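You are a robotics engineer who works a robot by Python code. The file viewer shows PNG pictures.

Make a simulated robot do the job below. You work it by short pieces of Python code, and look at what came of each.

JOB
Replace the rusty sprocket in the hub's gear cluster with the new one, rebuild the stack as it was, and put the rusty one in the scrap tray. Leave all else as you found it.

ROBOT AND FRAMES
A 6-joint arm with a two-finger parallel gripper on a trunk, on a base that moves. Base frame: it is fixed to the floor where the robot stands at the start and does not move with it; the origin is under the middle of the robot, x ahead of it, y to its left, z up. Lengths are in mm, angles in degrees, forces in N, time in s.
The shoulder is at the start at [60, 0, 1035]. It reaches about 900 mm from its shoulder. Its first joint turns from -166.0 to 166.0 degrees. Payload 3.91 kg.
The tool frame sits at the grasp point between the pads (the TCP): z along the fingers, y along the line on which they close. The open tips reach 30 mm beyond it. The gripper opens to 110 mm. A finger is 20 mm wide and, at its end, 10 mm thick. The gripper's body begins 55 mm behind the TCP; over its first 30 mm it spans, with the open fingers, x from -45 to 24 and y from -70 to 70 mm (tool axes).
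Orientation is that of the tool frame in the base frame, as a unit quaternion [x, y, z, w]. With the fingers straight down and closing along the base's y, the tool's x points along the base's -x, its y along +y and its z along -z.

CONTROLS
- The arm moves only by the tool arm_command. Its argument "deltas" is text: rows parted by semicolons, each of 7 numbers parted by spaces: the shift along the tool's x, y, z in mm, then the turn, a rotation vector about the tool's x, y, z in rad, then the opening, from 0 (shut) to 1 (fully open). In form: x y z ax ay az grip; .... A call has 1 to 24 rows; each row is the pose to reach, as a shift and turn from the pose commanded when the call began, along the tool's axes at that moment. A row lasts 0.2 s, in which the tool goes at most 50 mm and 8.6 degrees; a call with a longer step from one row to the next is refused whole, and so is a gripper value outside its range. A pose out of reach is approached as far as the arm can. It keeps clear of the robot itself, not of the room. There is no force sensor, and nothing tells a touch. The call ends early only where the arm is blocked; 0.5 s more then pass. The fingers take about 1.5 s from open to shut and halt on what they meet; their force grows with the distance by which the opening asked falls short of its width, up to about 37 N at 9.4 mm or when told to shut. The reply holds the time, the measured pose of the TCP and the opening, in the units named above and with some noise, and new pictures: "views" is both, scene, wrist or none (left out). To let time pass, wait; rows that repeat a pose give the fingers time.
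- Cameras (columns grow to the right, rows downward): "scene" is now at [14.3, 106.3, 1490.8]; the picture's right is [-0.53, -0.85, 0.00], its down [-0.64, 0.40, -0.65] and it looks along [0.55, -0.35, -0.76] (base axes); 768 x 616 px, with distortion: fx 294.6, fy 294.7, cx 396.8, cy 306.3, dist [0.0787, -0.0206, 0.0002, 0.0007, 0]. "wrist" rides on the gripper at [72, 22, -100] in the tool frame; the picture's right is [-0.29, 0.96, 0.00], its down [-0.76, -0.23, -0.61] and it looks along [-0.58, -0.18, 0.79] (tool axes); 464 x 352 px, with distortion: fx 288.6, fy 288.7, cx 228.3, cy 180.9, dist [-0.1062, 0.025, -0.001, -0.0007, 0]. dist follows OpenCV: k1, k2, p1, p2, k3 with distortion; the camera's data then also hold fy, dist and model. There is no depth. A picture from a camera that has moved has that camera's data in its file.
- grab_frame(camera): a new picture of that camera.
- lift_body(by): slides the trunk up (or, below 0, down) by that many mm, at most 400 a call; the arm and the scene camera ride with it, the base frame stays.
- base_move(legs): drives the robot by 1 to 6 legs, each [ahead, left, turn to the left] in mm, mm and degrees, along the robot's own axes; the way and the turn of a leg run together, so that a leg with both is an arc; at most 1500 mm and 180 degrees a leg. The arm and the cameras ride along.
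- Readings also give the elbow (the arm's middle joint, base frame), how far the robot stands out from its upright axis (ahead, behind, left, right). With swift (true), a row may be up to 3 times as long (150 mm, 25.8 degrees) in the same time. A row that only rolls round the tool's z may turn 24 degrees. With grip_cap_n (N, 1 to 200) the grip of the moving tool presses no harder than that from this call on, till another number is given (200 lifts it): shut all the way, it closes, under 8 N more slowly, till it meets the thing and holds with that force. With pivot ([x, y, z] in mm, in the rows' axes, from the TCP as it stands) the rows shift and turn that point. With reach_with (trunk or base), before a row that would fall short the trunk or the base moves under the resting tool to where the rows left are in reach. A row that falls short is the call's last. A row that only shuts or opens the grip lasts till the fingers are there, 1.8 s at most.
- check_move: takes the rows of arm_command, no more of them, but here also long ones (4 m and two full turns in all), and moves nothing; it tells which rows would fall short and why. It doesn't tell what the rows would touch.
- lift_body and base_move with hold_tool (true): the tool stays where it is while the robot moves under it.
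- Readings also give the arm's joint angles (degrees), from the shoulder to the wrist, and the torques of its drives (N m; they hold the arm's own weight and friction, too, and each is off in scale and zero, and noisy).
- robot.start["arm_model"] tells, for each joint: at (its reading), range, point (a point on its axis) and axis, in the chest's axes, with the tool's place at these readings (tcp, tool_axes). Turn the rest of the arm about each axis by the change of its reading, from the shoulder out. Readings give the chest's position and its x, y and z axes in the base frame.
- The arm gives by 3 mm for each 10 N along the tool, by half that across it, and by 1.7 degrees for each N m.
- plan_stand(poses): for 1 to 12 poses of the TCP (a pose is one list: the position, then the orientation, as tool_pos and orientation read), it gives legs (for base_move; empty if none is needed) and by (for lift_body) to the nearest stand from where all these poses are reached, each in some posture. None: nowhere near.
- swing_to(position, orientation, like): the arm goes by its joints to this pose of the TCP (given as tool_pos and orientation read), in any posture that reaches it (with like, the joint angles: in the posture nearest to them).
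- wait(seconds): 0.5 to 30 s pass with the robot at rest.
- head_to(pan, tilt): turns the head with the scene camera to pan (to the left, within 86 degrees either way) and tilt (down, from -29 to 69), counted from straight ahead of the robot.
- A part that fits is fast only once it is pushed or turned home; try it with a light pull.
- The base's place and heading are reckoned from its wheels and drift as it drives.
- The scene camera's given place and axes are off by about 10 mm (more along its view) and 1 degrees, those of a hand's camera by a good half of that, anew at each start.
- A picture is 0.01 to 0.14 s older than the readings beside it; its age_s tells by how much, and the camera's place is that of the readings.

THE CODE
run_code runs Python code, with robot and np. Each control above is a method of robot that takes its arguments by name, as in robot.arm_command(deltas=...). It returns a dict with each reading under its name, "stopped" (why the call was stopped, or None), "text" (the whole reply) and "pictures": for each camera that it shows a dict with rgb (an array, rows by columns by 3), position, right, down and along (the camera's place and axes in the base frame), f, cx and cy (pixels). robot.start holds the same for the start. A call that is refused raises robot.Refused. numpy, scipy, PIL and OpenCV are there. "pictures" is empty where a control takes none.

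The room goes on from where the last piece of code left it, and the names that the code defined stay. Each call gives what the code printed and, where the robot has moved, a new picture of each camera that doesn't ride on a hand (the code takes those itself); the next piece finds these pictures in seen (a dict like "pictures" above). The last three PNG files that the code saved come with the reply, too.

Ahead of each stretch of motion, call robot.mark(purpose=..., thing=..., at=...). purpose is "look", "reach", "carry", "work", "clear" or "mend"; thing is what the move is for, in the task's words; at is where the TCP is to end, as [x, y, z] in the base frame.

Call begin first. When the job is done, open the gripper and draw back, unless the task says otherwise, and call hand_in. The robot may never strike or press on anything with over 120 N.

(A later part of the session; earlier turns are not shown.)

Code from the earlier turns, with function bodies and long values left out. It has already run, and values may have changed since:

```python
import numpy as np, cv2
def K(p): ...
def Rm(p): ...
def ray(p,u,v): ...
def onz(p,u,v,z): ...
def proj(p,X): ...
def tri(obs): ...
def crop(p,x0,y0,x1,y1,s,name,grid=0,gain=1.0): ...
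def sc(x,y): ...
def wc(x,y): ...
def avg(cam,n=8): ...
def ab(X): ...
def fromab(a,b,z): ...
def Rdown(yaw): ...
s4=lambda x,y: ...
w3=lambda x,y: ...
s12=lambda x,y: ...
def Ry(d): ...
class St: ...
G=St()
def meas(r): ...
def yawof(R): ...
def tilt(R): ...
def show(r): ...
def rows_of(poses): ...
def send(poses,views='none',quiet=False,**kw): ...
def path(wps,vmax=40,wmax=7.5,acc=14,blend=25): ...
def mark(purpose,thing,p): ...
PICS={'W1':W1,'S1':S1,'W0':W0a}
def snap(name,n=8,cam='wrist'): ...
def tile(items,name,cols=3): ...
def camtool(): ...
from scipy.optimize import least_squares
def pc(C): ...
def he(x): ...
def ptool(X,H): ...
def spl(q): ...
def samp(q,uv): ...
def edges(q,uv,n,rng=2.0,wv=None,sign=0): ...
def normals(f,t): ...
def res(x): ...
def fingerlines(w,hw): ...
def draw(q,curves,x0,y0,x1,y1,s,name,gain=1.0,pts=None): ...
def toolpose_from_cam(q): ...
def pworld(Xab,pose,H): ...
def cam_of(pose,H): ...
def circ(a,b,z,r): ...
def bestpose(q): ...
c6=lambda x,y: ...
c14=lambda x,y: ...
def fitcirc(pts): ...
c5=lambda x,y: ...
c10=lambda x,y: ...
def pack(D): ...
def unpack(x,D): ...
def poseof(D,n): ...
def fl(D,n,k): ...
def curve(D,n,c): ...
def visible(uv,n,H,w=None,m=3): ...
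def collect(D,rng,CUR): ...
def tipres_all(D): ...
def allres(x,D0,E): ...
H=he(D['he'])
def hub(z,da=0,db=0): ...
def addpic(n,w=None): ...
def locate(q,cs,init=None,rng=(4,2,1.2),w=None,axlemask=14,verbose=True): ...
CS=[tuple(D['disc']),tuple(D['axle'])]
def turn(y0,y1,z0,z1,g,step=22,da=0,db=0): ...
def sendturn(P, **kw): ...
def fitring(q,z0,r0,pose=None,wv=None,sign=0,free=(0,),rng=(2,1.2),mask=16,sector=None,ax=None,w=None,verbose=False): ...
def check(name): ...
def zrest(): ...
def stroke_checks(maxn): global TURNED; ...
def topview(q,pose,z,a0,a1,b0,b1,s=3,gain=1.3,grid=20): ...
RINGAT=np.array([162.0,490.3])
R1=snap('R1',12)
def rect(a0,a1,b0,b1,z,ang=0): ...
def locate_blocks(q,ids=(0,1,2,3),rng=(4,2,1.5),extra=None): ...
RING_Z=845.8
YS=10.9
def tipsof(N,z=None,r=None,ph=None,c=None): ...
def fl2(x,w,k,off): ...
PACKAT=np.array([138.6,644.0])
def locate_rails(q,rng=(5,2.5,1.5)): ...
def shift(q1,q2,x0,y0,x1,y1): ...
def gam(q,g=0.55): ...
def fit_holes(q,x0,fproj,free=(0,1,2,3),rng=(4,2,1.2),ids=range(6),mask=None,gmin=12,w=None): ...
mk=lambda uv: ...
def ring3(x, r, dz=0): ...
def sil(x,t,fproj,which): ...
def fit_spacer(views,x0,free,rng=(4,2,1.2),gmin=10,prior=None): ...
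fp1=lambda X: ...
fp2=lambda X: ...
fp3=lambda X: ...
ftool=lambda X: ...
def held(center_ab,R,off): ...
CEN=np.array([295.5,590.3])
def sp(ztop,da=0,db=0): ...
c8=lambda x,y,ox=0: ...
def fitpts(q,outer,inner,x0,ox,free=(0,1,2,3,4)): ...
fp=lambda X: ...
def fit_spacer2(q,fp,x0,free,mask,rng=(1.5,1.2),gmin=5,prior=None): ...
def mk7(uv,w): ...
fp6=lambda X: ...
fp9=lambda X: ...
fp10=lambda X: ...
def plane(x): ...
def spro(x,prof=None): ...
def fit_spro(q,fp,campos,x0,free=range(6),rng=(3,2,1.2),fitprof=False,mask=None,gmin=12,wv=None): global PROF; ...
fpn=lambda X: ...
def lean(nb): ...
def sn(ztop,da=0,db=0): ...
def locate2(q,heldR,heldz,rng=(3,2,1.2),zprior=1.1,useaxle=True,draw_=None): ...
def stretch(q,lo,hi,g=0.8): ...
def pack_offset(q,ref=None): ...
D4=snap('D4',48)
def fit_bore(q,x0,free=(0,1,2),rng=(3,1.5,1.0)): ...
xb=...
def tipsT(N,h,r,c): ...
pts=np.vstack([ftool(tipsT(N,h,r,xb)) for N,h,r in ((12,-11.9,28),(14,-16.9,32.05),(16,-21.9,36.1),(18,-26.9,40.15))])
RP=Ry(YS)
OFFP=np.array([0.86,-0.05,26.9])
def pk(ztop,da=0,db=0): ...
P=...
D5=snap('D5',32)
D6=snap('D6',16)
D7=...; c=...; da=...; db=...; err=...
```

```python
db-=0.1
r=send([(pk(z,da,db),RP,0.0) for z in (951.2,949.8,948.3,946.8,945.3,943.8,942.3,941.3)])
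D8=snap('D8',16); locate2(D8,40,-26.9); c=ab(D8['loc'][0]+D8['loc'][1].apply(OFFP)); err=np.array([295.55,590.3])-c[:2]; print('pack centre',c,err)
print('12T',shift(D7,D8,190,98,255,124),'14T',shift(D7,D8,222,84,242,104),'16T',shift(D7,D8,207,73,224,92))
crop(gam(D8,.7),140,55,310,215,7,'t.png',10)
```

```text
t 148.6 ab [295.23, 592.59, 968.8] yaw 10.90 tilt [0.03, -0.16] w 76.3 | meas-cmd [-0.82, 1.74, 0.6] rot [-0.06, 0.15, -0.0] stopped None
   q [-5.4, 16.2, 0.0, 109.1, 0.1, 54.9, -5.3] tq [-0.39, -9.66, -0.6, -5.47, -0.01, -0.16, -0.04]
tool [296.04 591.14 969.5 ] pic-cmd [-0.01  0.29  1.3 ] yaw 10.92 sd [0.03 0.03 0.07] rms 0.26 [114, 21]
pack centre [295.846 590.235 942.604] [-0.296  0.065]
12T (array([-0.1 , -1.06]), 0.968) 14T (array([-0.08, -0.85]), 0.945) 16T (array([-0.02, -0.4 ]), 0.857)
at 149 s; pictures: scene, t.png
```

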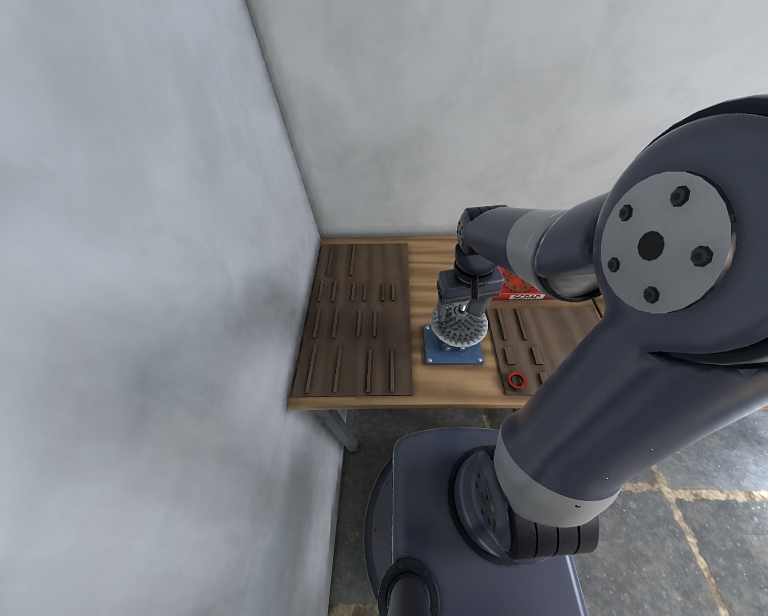

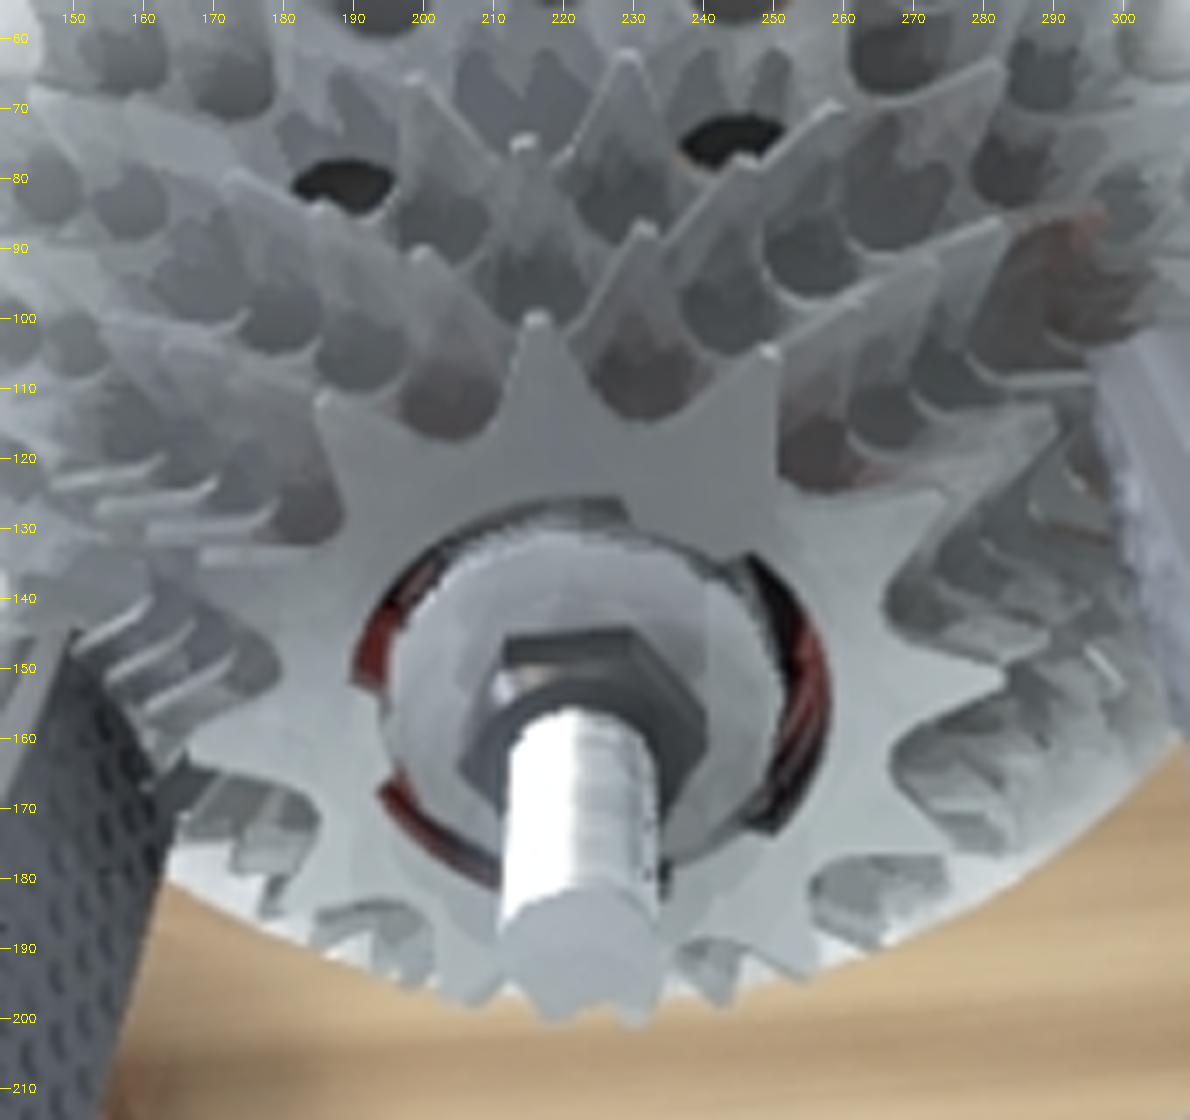

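```python
da-=0.12; db+=0.15
r=send([(pk(z,da,db),RP,0.0) for z in (940.2,938.7,937.2,935.7,934.2,932.7,931.2,930,929.0,928.8)])
D9=snap('D9',24); locate2(D9,40,-26.9,zprior=2.2); c=ab(D9['loc'][0]+D9['loc'][1].apply(OFFP)); print('pack centre',c)
print('12T',shift(D7,D9,190,98,255,124),'14T',shift(D7,D9,222,84,242,104),'16T',shift(D7,D9,207,73,224,92))
draw(gam(D9,.8),[],120,40,330,230,6,'t.png',1.0,pts=np.vstack([pworld(tipsof(N,z=z,c=(295.55,590.3)),D9['loc'],H) for N,z in ((21,926.1),(18,931),(16,936),(14,941),(12,946))]))
```

```text
t 150.6 ab [296.61, 591.94, 956.7] yaw 10.91 tilt [0.13, -0.22] w 76.3 | meas-cmd [0.68, 0.94, 1.0] rot [-0.17, 0.19, -0.0] stopped None
   q [-5.4, 17.6, 0.0, 109.8, 0.1, 52.7, -5.3] tq [-0.69, -10.03, -0.71, -4.95, -0.02, -0.21, 0.0]
tool [296.1  591.3  957.82] pic-cmd [0.16 0.31 2.12] yaw 10.98 sd [0.03 0.03 0.05] rms 0.3 [163, 22]
pack centre [295.908 590.407 930.923]
12T (array([-0.37,  0.17]), 0.938) 14T (array([0.08, 0.07]), 0.895) 16T (array([-0.22,  1.61]), 0.497)
at 151 s; pictures: scene, t.png
```

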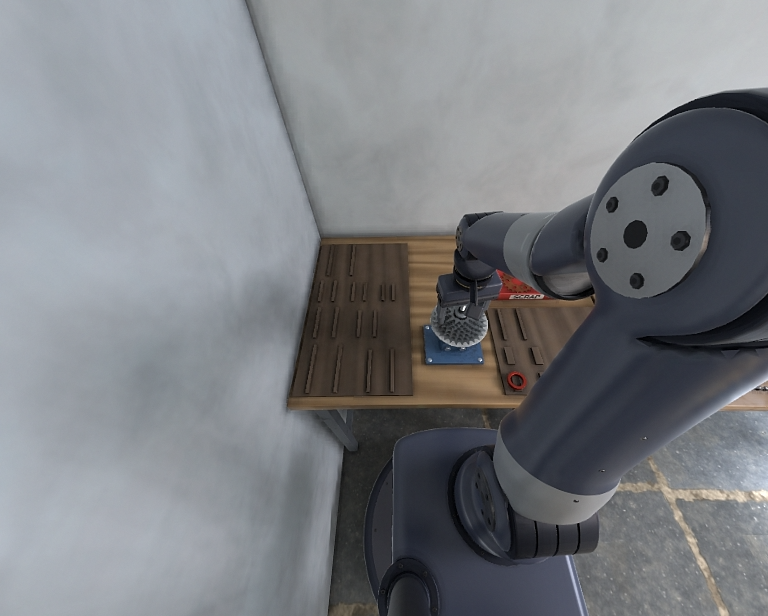

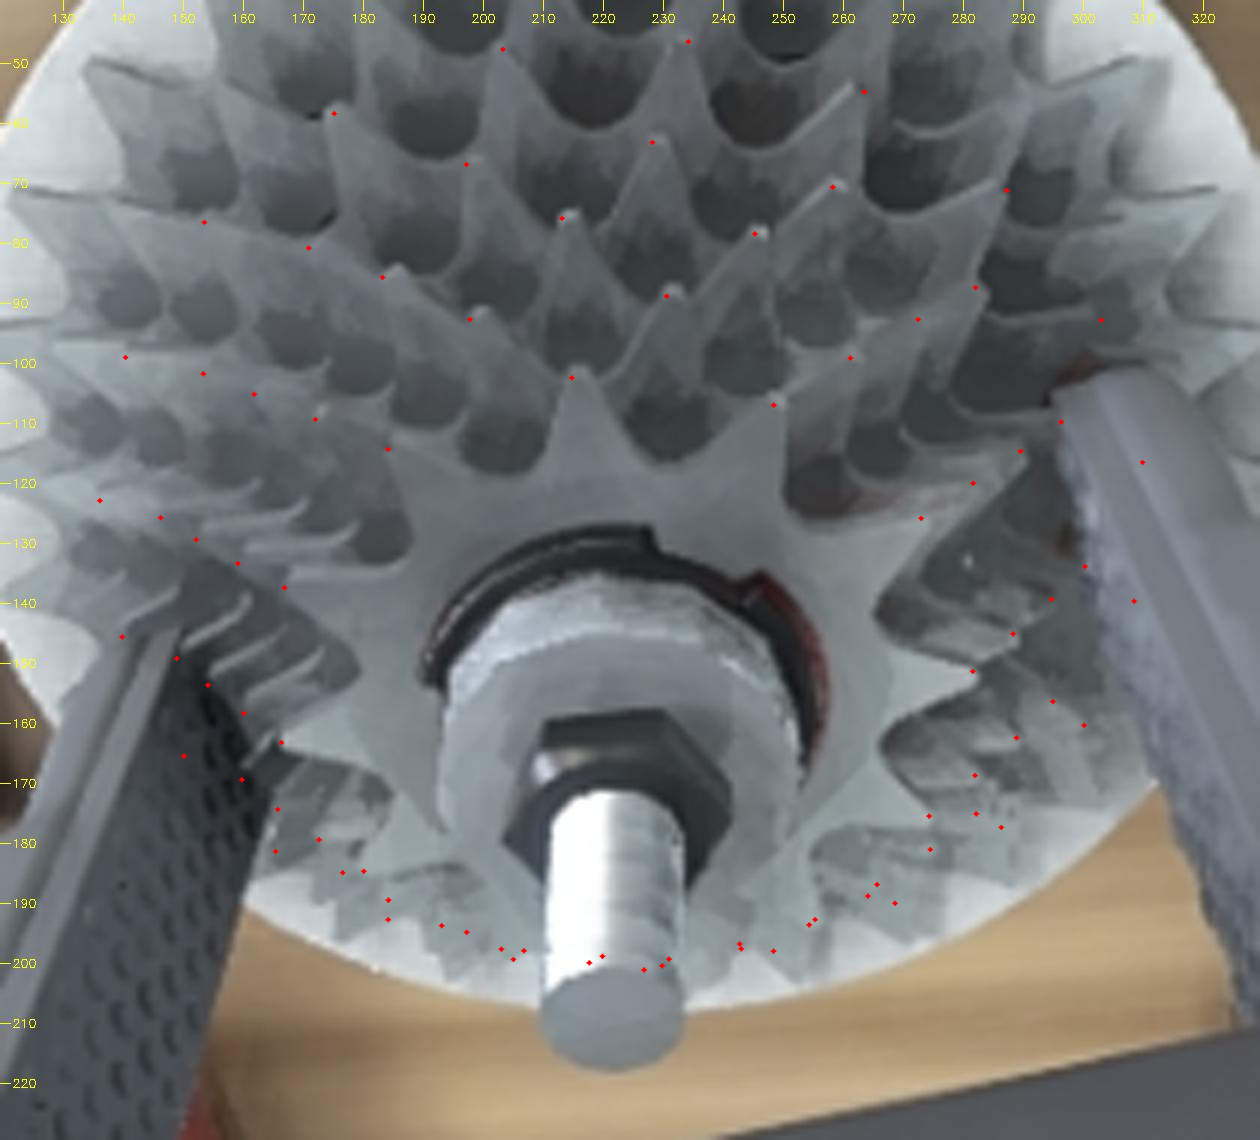

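```python
mark('clear','upper sprockets',pk(1000,da,db))
r=send([(pk(929.9,da,db),RP,0.0),(pk(929.9,da,db),RP,0.8)],quiet=True)
D10=snap('D10',16); locate(D10,CS,axlemask=18)
tg=fromab(*RINGAT,868)
P=path([(pk(1003,da,db),Ry(YS+3),0.78),(fromab(205,522,1028),Ry(52),0.62),(fromab(*RINGAT,935),Ry(82),0.5),(tg,Ry(90),0.48)],vmax=42,acc=14,blend=14,wmax=8.2)
for p,R,g in P: print(ab(p).round(0),round(yawof(R)),end='; ')
mark('reach','lock ring',fromab(*RINGAT,RING_Z))
r=send(P)
R4=snap('R4',16)
def fit_ringtool(q,x0,free=(0,1,2),rng=(4,2,1.2)):
    x=np.array(x0,float); free=list(free); t=np.linspace(0,2*np.pi,90,endpoint=False)
    for rg in rng:
        E=[]
        for w,rr in ((0,20.1),(1,14.15)):
            fn=lambda t:ftool(circ(x[0],x[1],x[2],rr)(t)); uv=fn(t); nn=normals(fn,t); nn*=np.sign(((uv-uv.mean(0))*nn).sum(1))[:,None]
            e,g=edges(q,uv,nn,rg,wv=(1,-.5,-.5),sign=-1 if w==0 else 1); c=uv.mean(0)
            ok=(g>10)&visible(uv,None,H,q['width'],2)&((uv[:,1]>c[1]-3) if w==0 else (uv[:,1]<c[1]-3)); E.append((rr,t[ok],e[ok],nn[ok]))
        def rs(y):
            xx=x.copy(); xx[free]=y; return np.concatenate([((ftool(circ(xx[0],xx[1],xx[2],rr)(t))-e)*nn).sum(1)/.3 for rr,t,e,nn in E])
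        f=least_squares(rs,x[free],loss='soft_l1'); x[free]=f.x
    print('ring in tool',x.round(2),'rms',round(f.fun.std()*.3,2),[len(e[1]) for e in E]); return x
for n,h in (('R1',-23.5),('R2',-23.5),('R3',-24),('R4',-46)): xg=fit_ringtool(PICS[n],[0,0,h])
crop(R4,140,40,320,200,6,'t.png',10,1.2)
```

```text
tool by picture [295.89 590.84 958.33] rel axis [0.22 0.52] pic-cmd [-0.04 -0.16  1.53] rms 0.3 [126, 17]
[296. 591. 968.] 11; [296. 591. 991.] 12; [ 295.  590. 1024.] 14; [ 280.  579. 1030.] 21; [ 261.  565. 1029.] 28; [ 243.  551. 1029.] 36; [ 225.  537. 1028.] 44; [ 207.  523. 1027.] 52; [ 195.  514. 1006.] 59; [184. 506. 982.] 67; [173. 498. 958.] 75; [163. 491. 932.] 82; [162. 490. 900.] 86; [162. 490. 878.] 89; [162. 490. 868.] 90; t 155.1 ab [162.8, 491.84, 868.0] yaw 89.94 tilt [0.18, -0.19] w 53.3 | meas-cmd [0.8, 1.54, 0.0] rot [-0.19, -0.18, 0.06] stopped None
   q [24.3, 22.8, 0.0, 128.3, 0.0, 29.2, -114.0] tq [-0.67, -8.89, -0.7, -3.14, -0.12, -0.07, 0.01]
ring in tool [ -0.5   -0.18 -24.24] rms 0.23 [32, 41]
ring in tool [ -0.64  -0.21 -24.26] rms 0.19 [31, 41]
ring in tool [ -0.69   0.18 -25.82] rms 0.17 [49, 41]
ring in tool [ -0.3   -0.02 -48.11] rms 0.13 [49, 41]
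at 155 s; pictures: scene, t.png
```

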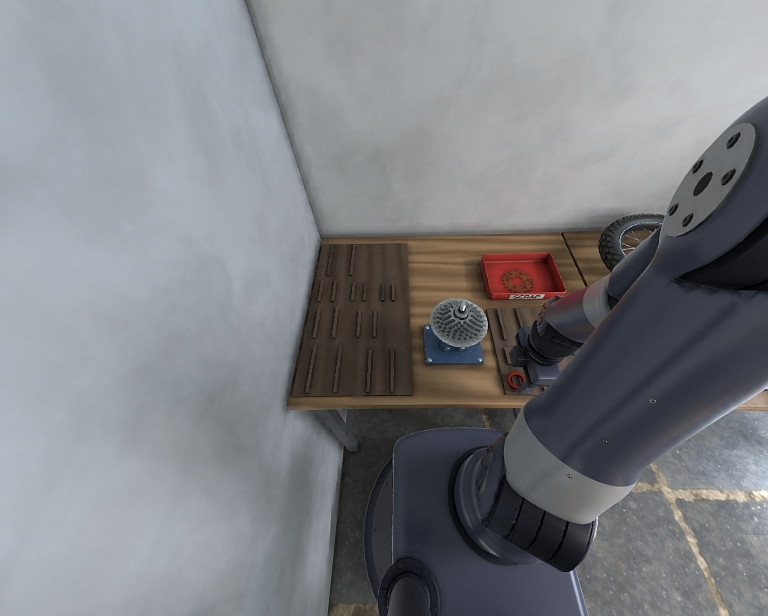

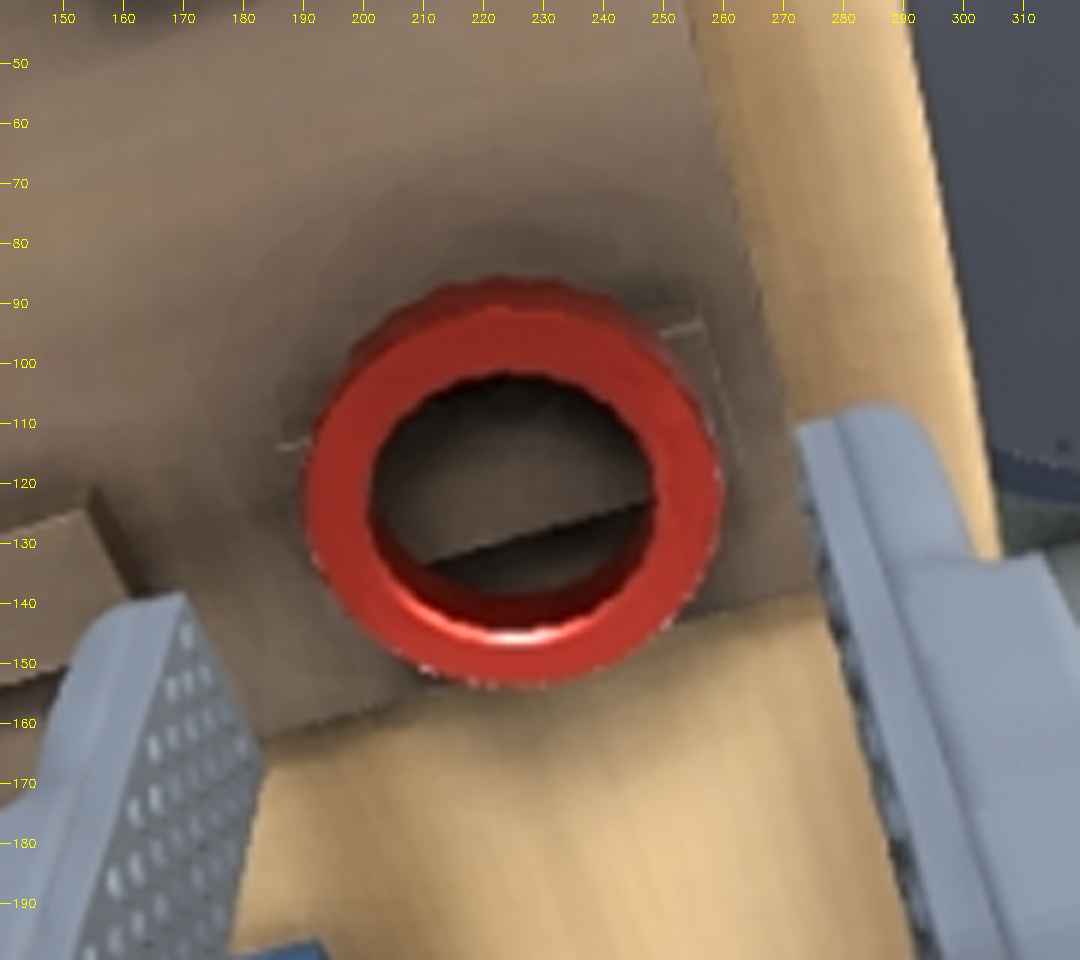

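```python
r=send(path([(fromab(RINGAT[0]-0.1,RINGAT[1],844.3),Ry(90),0.45)],vmax=12,acc=8)+[(fromab(RINGAT[0]-0.1,RINGAT[1],844.3),Ry(90),0.0)])
R5=snap('R5',16); xg=fit_ringtool(R5,[0,0,-24]); print('vs first grip',shift(R1,R5,195,160,255,180),shift(R1,R5,195,104,255,124))
OFFR=np.array([0,0.2,23.5])+(xg-np.array([-0.55,-0.19,-24.25]))*[1,1,-1]; print(OFFR)
RR=Ry(170)
def rg_(ztop,da=0,db=0): return held((CEN[0]+0.1+da,CEN[1]+db,ztop),RR,OFFR)
P=path([(fromab(*RINGAT,930),Ry(98),0.0),(fromab(205,522,1030),Ry(128),0.0),(rg_(1006.5),Ry(168),0.0),(rg_(967.5),RR,0.0,16)],vmax=40,acc=12,blend=14,wmax=8.2)
for p,R,g in P: print(ab(p).round(0),round(yawof(R)),end='; ')
if abs(OFFR[0])<1.5 and abs(OFFR[2]-23.5)<1.5:
    mark('carry','lock ring',rg_(960))
    r=send(P)
    R6=snap('R6',16); locate(R6,CS[:1]+CS[1:],axlemask=14); print('ring centre',ab(R6['loc'][0]+R6['loc'][1].apply(OFFR))); fit_ringtool(R6,xg,rng=(1.5,1.2))
    crop(R6,150,70,300,200,7,'t.png',10,1.3)
```

```text
t 156.7 ab [162.33, 491.29, 846.0] yaw 89.94 tilt [0.21, -0.3] w 39.8 | meas-cmd [0.43, 0.99, 1.7] rot [-0.3, -0.21, 0.06] stopped None
   q [24.3, 27.8, 0.0, 128.7, -0.1, 23.8, -113.8] tq [-0.82, -9.94, -0.68, -2.5, -0.17, -0.1, 0.0]
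ring in tool [ -0.9   -0.24 -24.48] rms 0.19 [31, 41]
vs first grip (array([0.12, 0.16]), 0.838) (array([ 0.31, -0.22]), 0.509)
[-0.352  0.151 23.73 ]
[162. 490. 854.] 91; [162. 490. 875.] 93; [162. 490. 907.] 96; [167. 494. 941.] 101; [178. 502. 967.] 109; [189. 511. 994.] 117; [ 201.  519. 1020.] 125; [ 216.  531. 1030.] 133; [ 234.  544. 1030.] 141; [ 252.  558. 1030.] 149; [ 270.  571. 1030.] 157; [ 285.  583. 1030.] 163; [ 294.  589. 1027.] 168; [ 296.  591. 1015.] 169; [ 296.  591. 1000.] 170; [296. 591. 991.] 170; t 160.4 ab [295.91, 591.0, 992.4] yaw 170.11 tilt [-0.16, 0.2] w 39.8 | meas-cmd [0.23, 0.33, 1.17] rot [-0.13, 0.22, -0.11] stopped None
   q [-5.4, 13.4, 0.0, 107.5, -0.1, 58.9, -164.3] tq [-0.26, -9.69, -0.8, -5.68, 0.0, -0.31, -0.08]
tool by picture [296.07 591.15 992.75] rel axis [0.4  0.83] pic-cmd [0.39 0.48 1.52] rms 0.32 [127, 21]
ring centre [295.942 590.843 969.016]
ring in tool [ -1.01  -0.21 -24.89] rms 0.14 [31, 41]
at 160 s; pictures: scene, t.png
```

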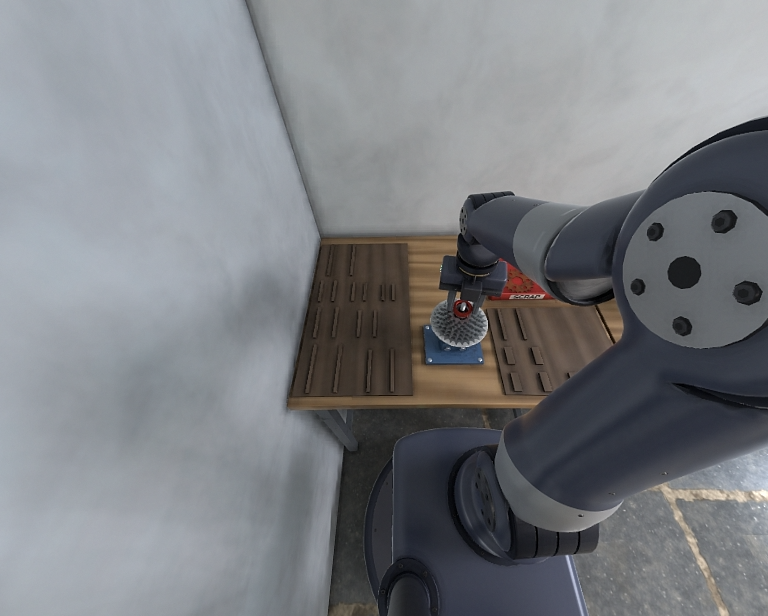

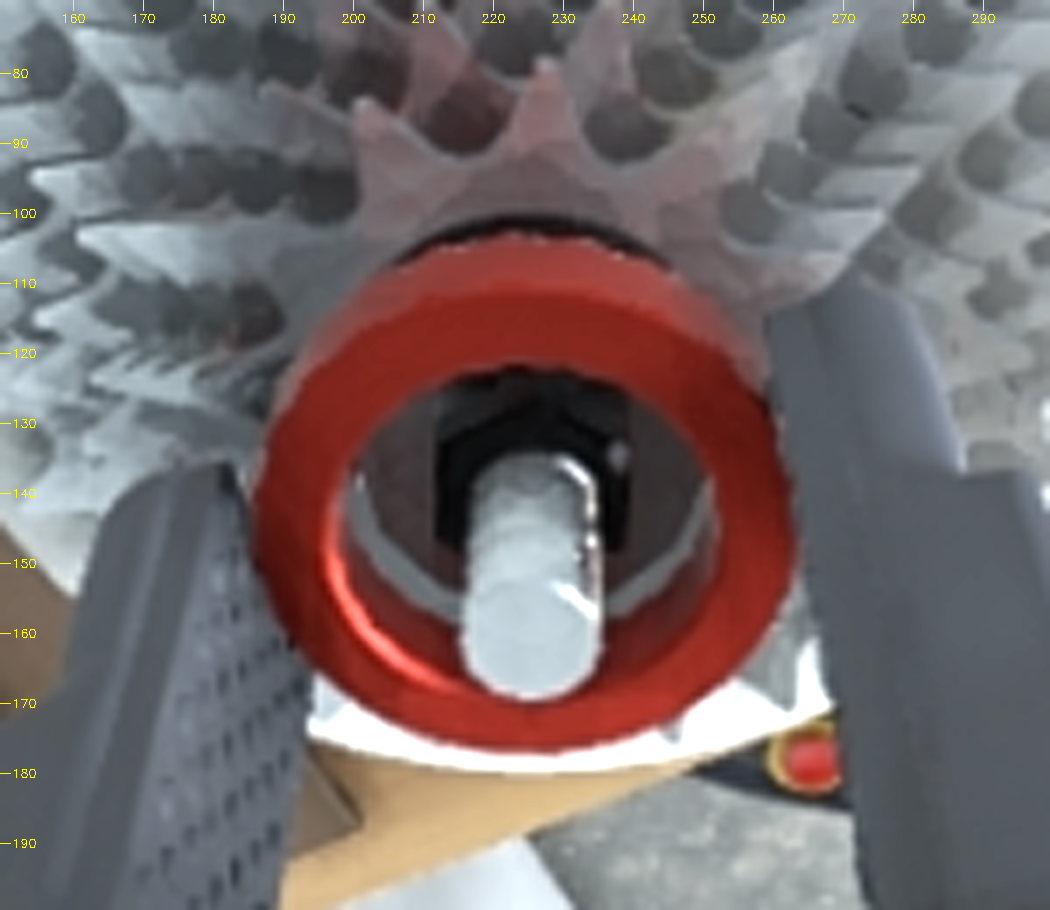

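```python
da,db=-0.3,-0.45
r=send([(rg_(z,da,db),RR,0.0) for z in (966.5,965.6,965.2)])
R7=snap('R7',12); locate(R7,CS,axlemask=14); c=ab(R7['loc'][0]+R7['loc'][1].apply(OFFR)); err=np.array([295.55,590.35])-c[:2]; print('ring centre',c,err)
if np.hypot(*err)<0.7:
    da+=err[0]*.5; db+=err[1]*.6
    r=send([(rg_(z,da,db),RR,0.0) for z in (964.4,963.2,961.8,960.4,959,957.8,957.0)])
    R8=snap('R8',12); locate(R8,CS,axlemask=16); c=ab(R8['loc'][0]+R8['loc'][1].apply(OFFR)); print('ring centre',c); fit_ringtool(R8,xg,rng=(1.5,1.2))
crop(list(PICS.values())[-1],150,70,300,200,7,'t.png',10,1.3)
```

```text
t 161.2 ab [296.07, 590.03, 989.6] yaw 169.96 tilt [-0.17, 0.2] w 39.8 | meas-cmd [0.69, -0.19, 0.67] rot [-0.13, 0.22, 0.04] stopped None
   q [-5.4, 13.6, 0.0, 107.7, -0.1, 58.5, -164.2] tq [-0.89, -8.66, -0.69, -6.12, -0.21, -0.25, 0.05]
tool by picture [295.99 590.73 990.58] rel axis [0.32 0.41] pic-cmd [0.6  0.51 1.66] rms 0.31 [127, 18]
ring centre [295.838 590.408 966.855] [-0.288 -0.058]
t 162.7 ab [295.13, 590.01, 982.7] yaw 169.96 tilt [-0.01, 0.26] w 39.8 | meas-cmd [-0.11, -0.18, 1.97] rot [0.03, 0.25, 0.04] stopped None
   q [-5.3, 14.3, 0.0, 108.5, 0.0, 57.0, -164.3] tq [0.1, -7.78, -0.65, -4.77, -0.52, 0.25, -0.04]
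tool by picture [295.88 590.41 982.84] rel axis [0.21 0.09] pic-cmd [0.64 0.22 2.11] rms 0.3 [124, 19]
ring centre [295.753 590.15  959.11 ]
ring in tool [ -0.23  -0.02 -23.9 ] rms 0.23 [23, 41]
at 163 s; pictures: scene, t.png
```

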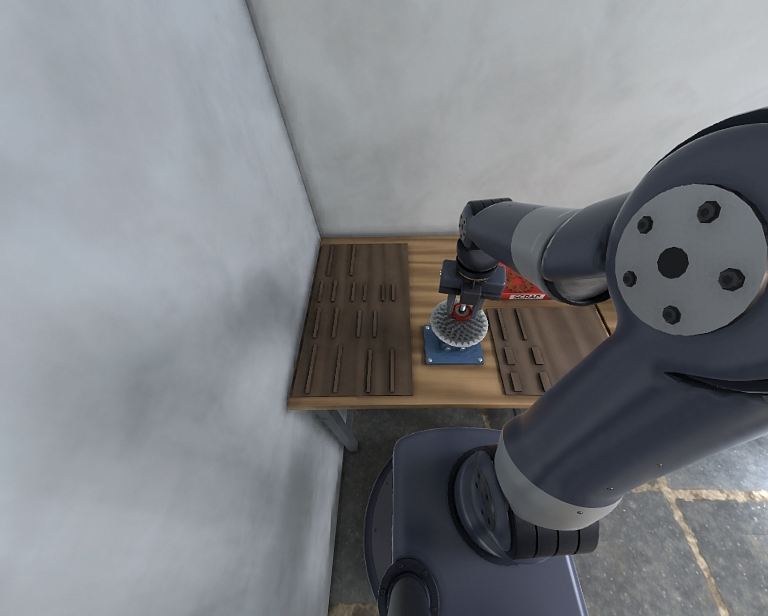

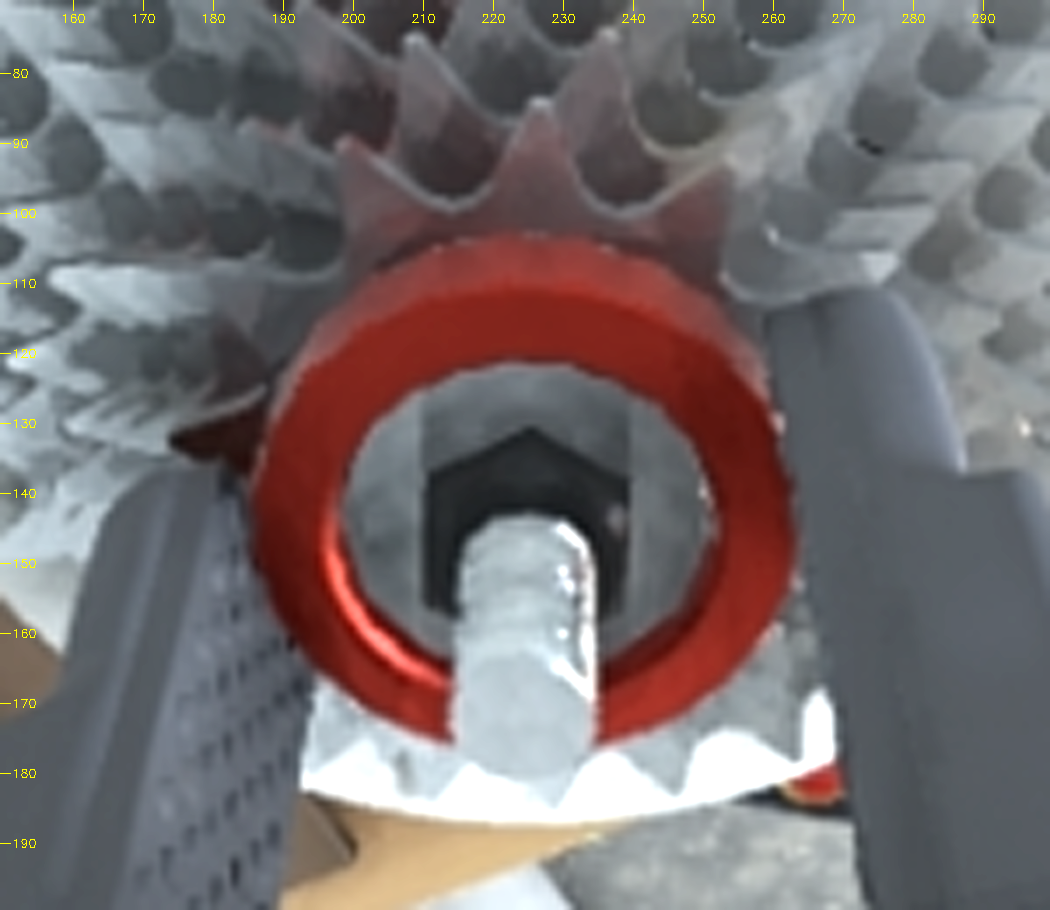

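```python
DA,DB=-0.25,0.1
mark('work','lock ring',hub(979.2,DA,DB))
r=sendturn(turn(170,-160,980.2,979.2,0.0,da=DA,db=DB)); SCREWED=330
def check2(name):
    q=snap(name,8); pos=locate(q,CS,axlemask=16); rr=fitring(q,pos[2]-23.9,20.1,wv=(1,-.5,-.5),free=(0,1)); print('screwed',SCREWED,'ring',rr[0][:2],'tq7',G.last['joint torques'][6]); return q
q=check2('T330'); crop(q,150,70,300,200,6,'t.png',10,1.3)
```

```text
t 166.3 ab [294.58, 590.84, 982.1] yaw -159.77 tilt [-0.09, 0.07] w 39.8 | meas-cmd [-0.87, 0.94, 2.9] rot [-0.11, 0.04, -0.23] stopped None
   q [-5.4, 14.5, 0.0, 108.5, 0.0, 56.9, 165.4] tq [-0.92, -7.81, -0.46, -4.29, 0.25, 0.37, 0.06]
tool by picture [295.9  590.44 981.95] rel axis [0.23 0.11] pic-cmd [0.45 0.54 2.75] rms 0.29 [123, 18]
screwed 330 ring [958.061  20.097] tq7 0.06
at 166 s; pictures: scene, t.png
```

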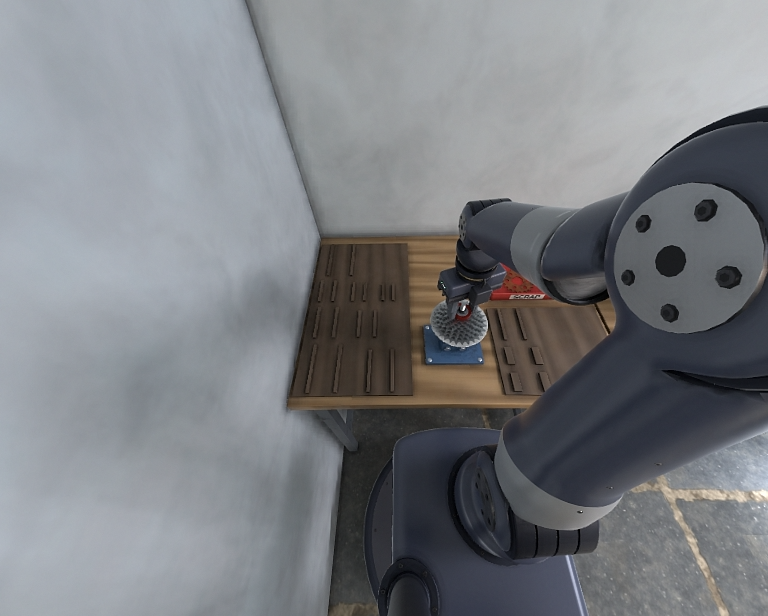

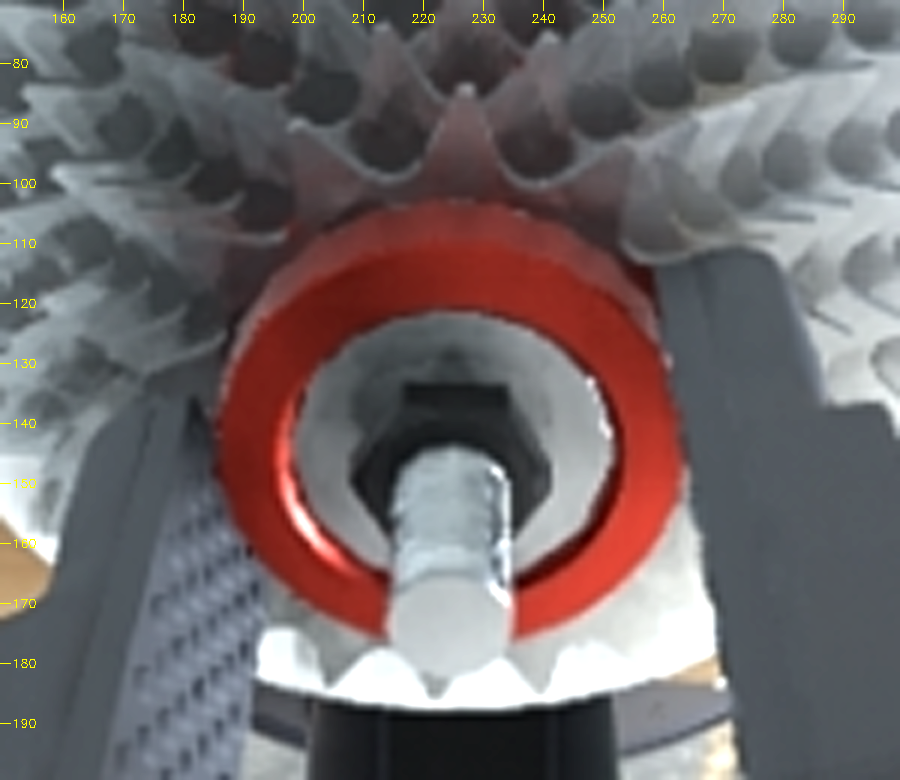

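```python
def zneutral(): return 981.5-SCREWED/360*1.0
for i in range(3):
    z=zneutral(); mark('work','lock ring',hub(z-2.0,DA,DB))
    r=sendturn([(hub(z,DA,DB),Ry(-160),0.0),(hub(z,DA,DB),Ry(-160),0.45)]+turn(-160,170,z,z,0.45,step=23.5,da=DA,db=DB)+[(hub(z,DA,DB),Ry(170),0.0)])
    r=sendturn(turn(170,-160,z-0.7,z-2.0,0.0,da=DA,db=DB)); SCREWED+=330
    q=check2('T%d'%SCREWED)
    if r['stopped'] or abs(r['joint torques'][6])>0.35: break
crop(q,150,70,300,200,6,'t.png',10,1.3)
```

```text
t 171.3 ab [294.63, 590.4, 981.9] yaw 169.86 tilt [0.01, -0.26] w 39.8 | meas-cmd [-0.82, 0.5, 1.32] rot [-0.03, -0.25, 0.14] stopped None
   q [-5.3, 14.6, 0.0, 108.3, 0.0, 57.2, -164.4] tq [0.37, -8.84, -0.33, -5.65, -0.51, -0.34, 0.01]
t 174.9 ab [295.27, 590.34, 980.7] yaw -160.39 tilt [-0.18, 0.14] w 39.8 | meas-cmd [-0.18, 0.44, 2.12] rot [-0.22, 0.07, 0.39] stopped None
   q [-5.4, 14.6, 0.0, 108.5, -0.2, 56.8, 166.1] tq [-1.24, -7.76, -0.69, -4.88, 0.14, -0.29, 0.07]
tool by picture [295.79 589.79 980.89] rel axis [ 0.12 -0.54] pic-cmd [ 0.34 -0.11  2.31] rms 0.29 [121, 20]
screwed 660 ring [957.261  20.095] tq7 0.07
t 179.9 ab [295.55, 590.28, 981.1] yaw 169.96 tilt [-0.15, -0.06] w 39.8 | meas-cmd [0.1, 0.38, 1.43] rot [-0.16, -0.03, 0.04] stopped None
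   q [-5.4, 14.6, 0.0, 108.5, -0.1, 56.9, -164.2] tq [-1.19, -9.15, -0.43, -5.54, 0.04, -0.37, 0.02]
t 183.4 ab [295.27, 590.34, 980.2] yaw -160.03 tilt [-0.16, -0.02] w 39.8 | meas-cmd [-0.18, 0.44, 2.53] rot [-0.14, -0.07, 0.02] stopped None
   q [-5.4, 14.7, 0.0, 108.5, -0.2, 56.7, 165.9] tq [-1.22, -7.8, -0.71, -5.44, 0.18, -0.51, -0.02]
tool by picture [295.74 589.9  980.4 ] rel axis [ 0.07 -0.42] pic-cmd [0.29 0.   2.73] rms 0.28 [120, 19]
screwed 990 ring [956.221  20.105] tq7 -0.02
t 188.2 ab [295.47, 590.59, 980.3] yaw 170.11 tilt [0.01, -0.26] w 39.8 | meas-cmd [0.02, 0.69, 1.55] rot [-0.03, -0.25, -0.11] stopped None
   q [-5.3, 14.8, 0.0, 108.4, 0.1, 57.0, -164.6] tq [-0.65, -9.04, -0.71, -5.97, -0.26, -0.37, -0.05]
t 191.8 ab [295.46, 590.23, 979.2] yaw -160.39 tilt [-0.07, -0.09] w 39.8 | meas-cmd [0.01, 0.33, 2.45] rot [-0.04, -0.11, 0.39] stopped None
   q [-5.3, 14.9, 0.0, 108.5, -0.1, 56.7, 166.0] tq [-1.13, -8.14, -0.56, -5.43, 0.11, -0.44, 0.04]
tool by picture [295.72 590.12 979.58] rel axis [ 0.05 -0.21] pic-cmd [0.27 0.22 2.83] rms 0.29 [119, 21]
screwed 1320 ring [955.263  20.145] tq7 0.04
at 192 s; pictures: scene, t.png
```

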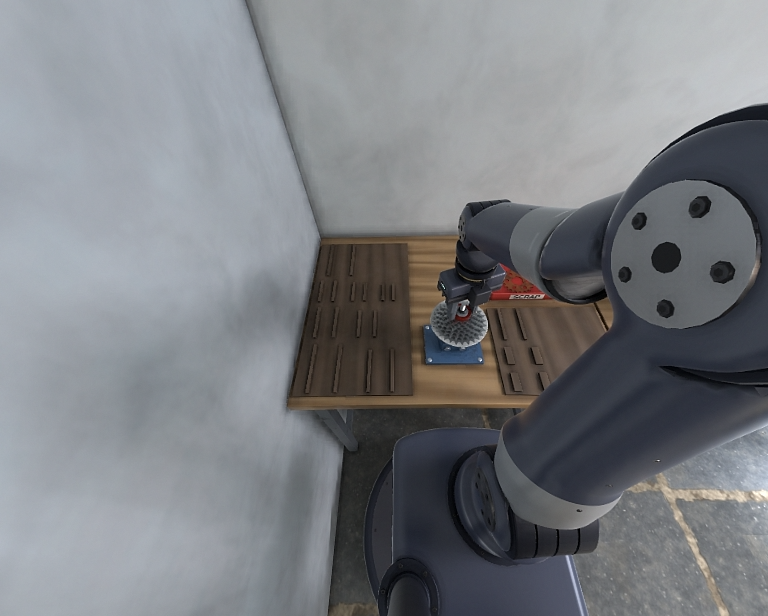

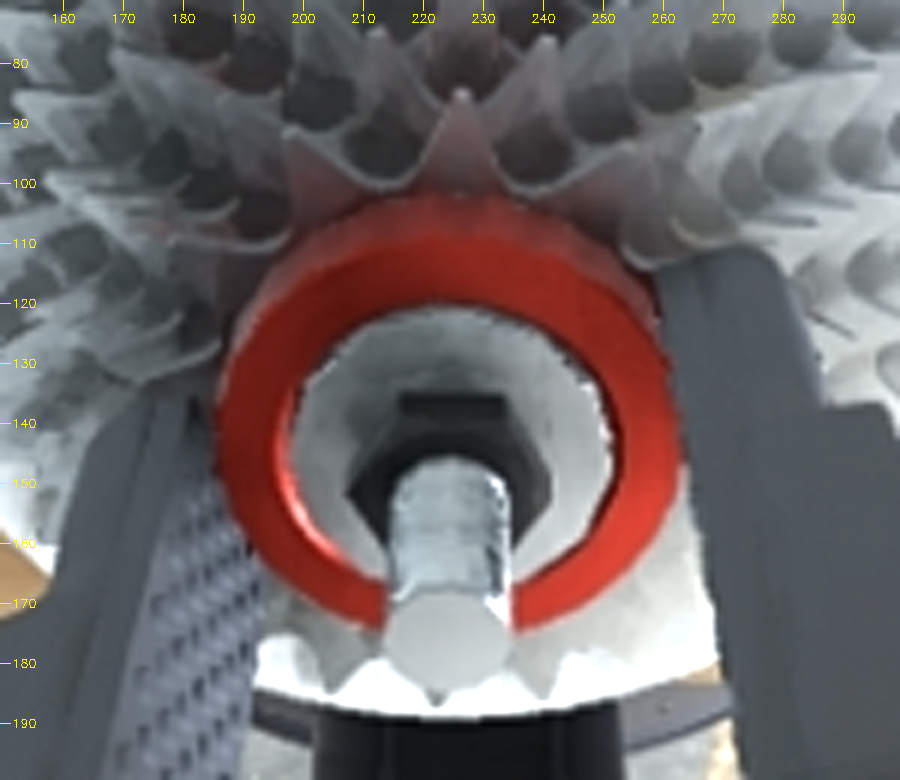

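```python
z=zneutral(); mark('work','lock ring',hub(z-1.0,DA,DB))
Y=100
r=sendturn([(hub(z,DA,DB),Ry(-160),0.0),(hub(z,DA,DB),Ry(-160),0.45)]+turn(-160,Y,z,z,0.45,step=23.5,da=DA,db=DB)+[(hub(z,DA,DB),Ry(Y),0.0)])
r=sendturn(turn(Y,Y-85,z-0.5,z-1.0,0.0,da=DA,db=DB)); Y-=85; SCREWED+=85
for i in range(6):
    if r['stopped'] or abs(r['joint torques'][6])>0.4: break
    r=sendturn([(hub(z-1.0,DA,DB),Ry(Y-k),0.0) for k in (7,15,20)]); Y-=20; SCREWED+=20
q=check2('T%d'%SCREWED); print(Y); crop(q,150,70,300,200,6,'t.png',10,1.3)
```

```text
t 195.8 ab [297.21, 590.66, 977.7] yaw 100.24 tilt [-0.07, -0.25] w 39.1 | meas-cmd [1.76, 0.76, -0.13] rot [-0.26, 0.02, -0.24] stopped None
   q [-5.3, 15.0, 0.0, 108.5, 0.0, 56.7, -94.6] tq [-0.79, -9.12, -0.49, -5.67, -0.54, -0.38, 0.02]
t 197.2 ab [295.61, 590.92, 979.1] yaw 14.86 tilt [0.16, 0.03] w 38.8 | meas-cmd [0.16, 1.02, 2.27] rot [-0.15, -0.07, 0.14] stopped None
   q [-5.2, 14.9, 0.0, 108.6, 0.2, 56.4, -9.4] tq [-0.97, -7.86, -0.64, -4.25, 0.07, 0.2, -0.01]
t 198.1 ab [295.58, 590.42, 979.1] yaw -4.48 tilt [-0.0, 0.26] w 38.8 | meas-cmd [0.13, 0.52, 2.27] rot [-0.02, -0.26, -0.52] stopped None
   q [-5.3, 14.7, 0.0, 108.8, 0.1, 56.2, 10.1] tq [-1.02, -8.97, -0.53, -4.24, 0.29, 0.19, 0.17]
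t 199.0 ab [295.72, 590.39, 979.1] yaw -24.70 tilt [0.0, 0.0] w 38.7 | meas-cmd [0.27, 0.49, 2.27] rot [0.0, 0.0, -0.3] stopped None
   q [-5.4, 14.9, 0.0, 108.6, 0.0, 56.5, 30.4] tq [-1.24, -8.21, -0.5, -5.65, 0.33, -0.19, 0.28]
t 199.9 ab [294.64, 591.12, 978.9] yaw -44.33 tilt [-0.11, 0.01] w 38.7 | meas-cmd [-0.81, 1.22, 2.07] rot [0.07, -0.09, -0.67] stopped None
   q [-5.5, 14.9, 0.0, 108.6, -0.1, 56.5, 50.2] tq [-1.1, -9.49, -0.47, -4.75, 0.59, 0.04, 0.39]
t 200.8 ab [294.58, 591.2, 978.9] yaw -64.32 tilt [-0.11, -0.12] w 38.7 | meas-cmd [-0.87, 1.3, 2.07] rot [0.16, -0.04, -0.68] stopped None
   q [-5.4, 15.0, 0.0, 108.5, -0.1, 56.6, 70.1] tq [0.52, -8.74, -0.68, -5.58, 0.01, -0.46, 0.5]
tool by picture [295.94 590.   978.91] rel axis [ 0.27 -0.33] pic-cmd [0.49 0.1  2.08] rms 0.37 [119, 15]
screwed 1485 ring [955.123  20.032] tq7 0.5
-65
at 201 s; pictures: scene, t.png
```

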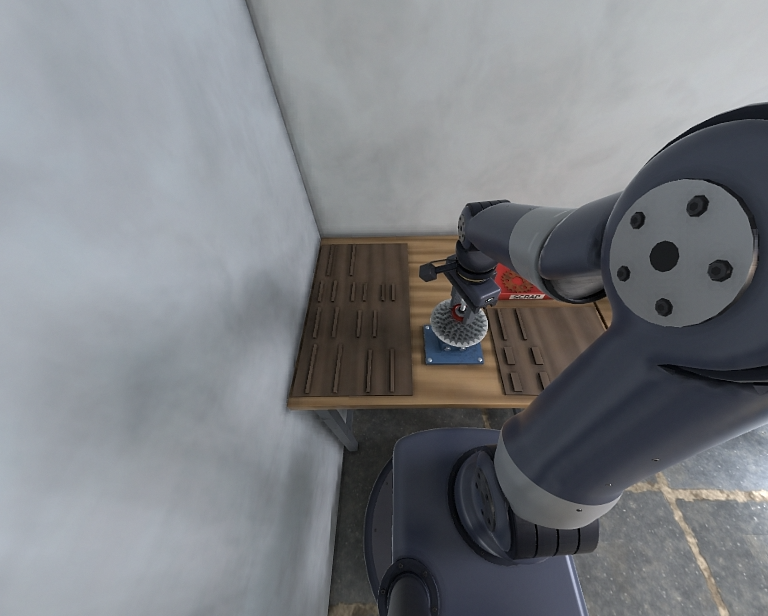

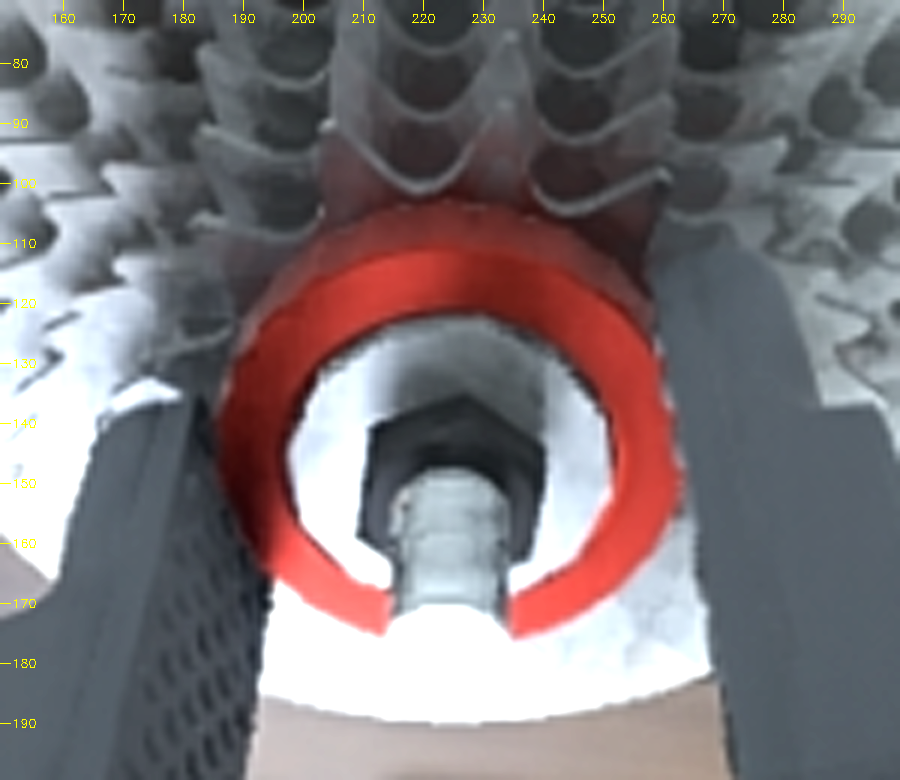

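```python
for i in range(2):
    r=sendturn([(hub(z-1.0,DA,DB),Ry(Y-k),0.0) for k in (6,13,18)]); Y-=18; SCREWED+=18
    if r['stopped'] or abs(r['joint torques'][6])>0.75: break
q1=check2('T%d'%SCREWED)
mark('work','lock ring',hub(z+3.2,DA,DB))
r=sendturn([(hub(z+1.2,DA,DB),Ry(Y+0.6),0.0),(hub(z+3.2,DA,DB),Ry(Y+0.9),0.0)])
q=check2('pull'); print(Y)
tile([(q1,150,70,300,200,5,1.2),(q,150,70,300,200,5,1.2)],'t.png',2)
```

```text
t 201.7 ab [294.89, 591.29, 978.8] yaw -81.83 tilt [-0.2, -0.16] w 38.8 | meas-cmd [-0.56, 1.39, 1.97] rot [0.19, -0.18, -1.17] stopped None
   q [-5.5, 15.1, 0.0, 108.4, -0.2, 56.7, 87.7] tq [0.59, -9.3, -0.31, -5.74, 0.11, -0.52, 0.68]
t 202.6 ab [295.06, 591.4, 978.7] yaw -99.76 tilt [-0.15, 0.06] w 39.8 | meas-cmd [-0.39, 1.5, 1.87] rot [-0.09, -0.13, -1.24] stopped None
   q [-5.6, 15.0, 0.0, 108.5, -0.2, 56.5, 105.8] tq [-0.33, -8.75, -0.8, -5.63, 0.24, -0.4, 0.56]
tool by picture [296.57 590.2  978.85] rel axis [ 0.9  -0.12] pic-cmd [1.12 0.3  2.02] rms 0.38 [120, 19]
screwed 1521 ring [955.396  19.919] tq7 0.56
t 203.3 ab [295.06, 591.4, 978.8] yaw -99.98 tilt [-0.11, -0.04] w 39.8 | meas-cmd [-0.39, 1.5, -2.23] rot [0.02, -0.11, -0.12] stopped None
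   q [-5.5, 14.8, 0.0, 108.7, -0.1, 56.5, 105.8] tq [-0.03, -12.3, -0.38, -7.18, -0.45, 0.48, 0.08]
tool by picture [296.57 590.26 978.88] rel axis [ 0.9  -0.06] pic-cmd [ 1.12  0.36 -2.16] rms 0.38 [122, 21]
screwed 1521 ring [955.333  19.959] tq7 0.08
-101
at 203 s; pictures: scene, t.png
```

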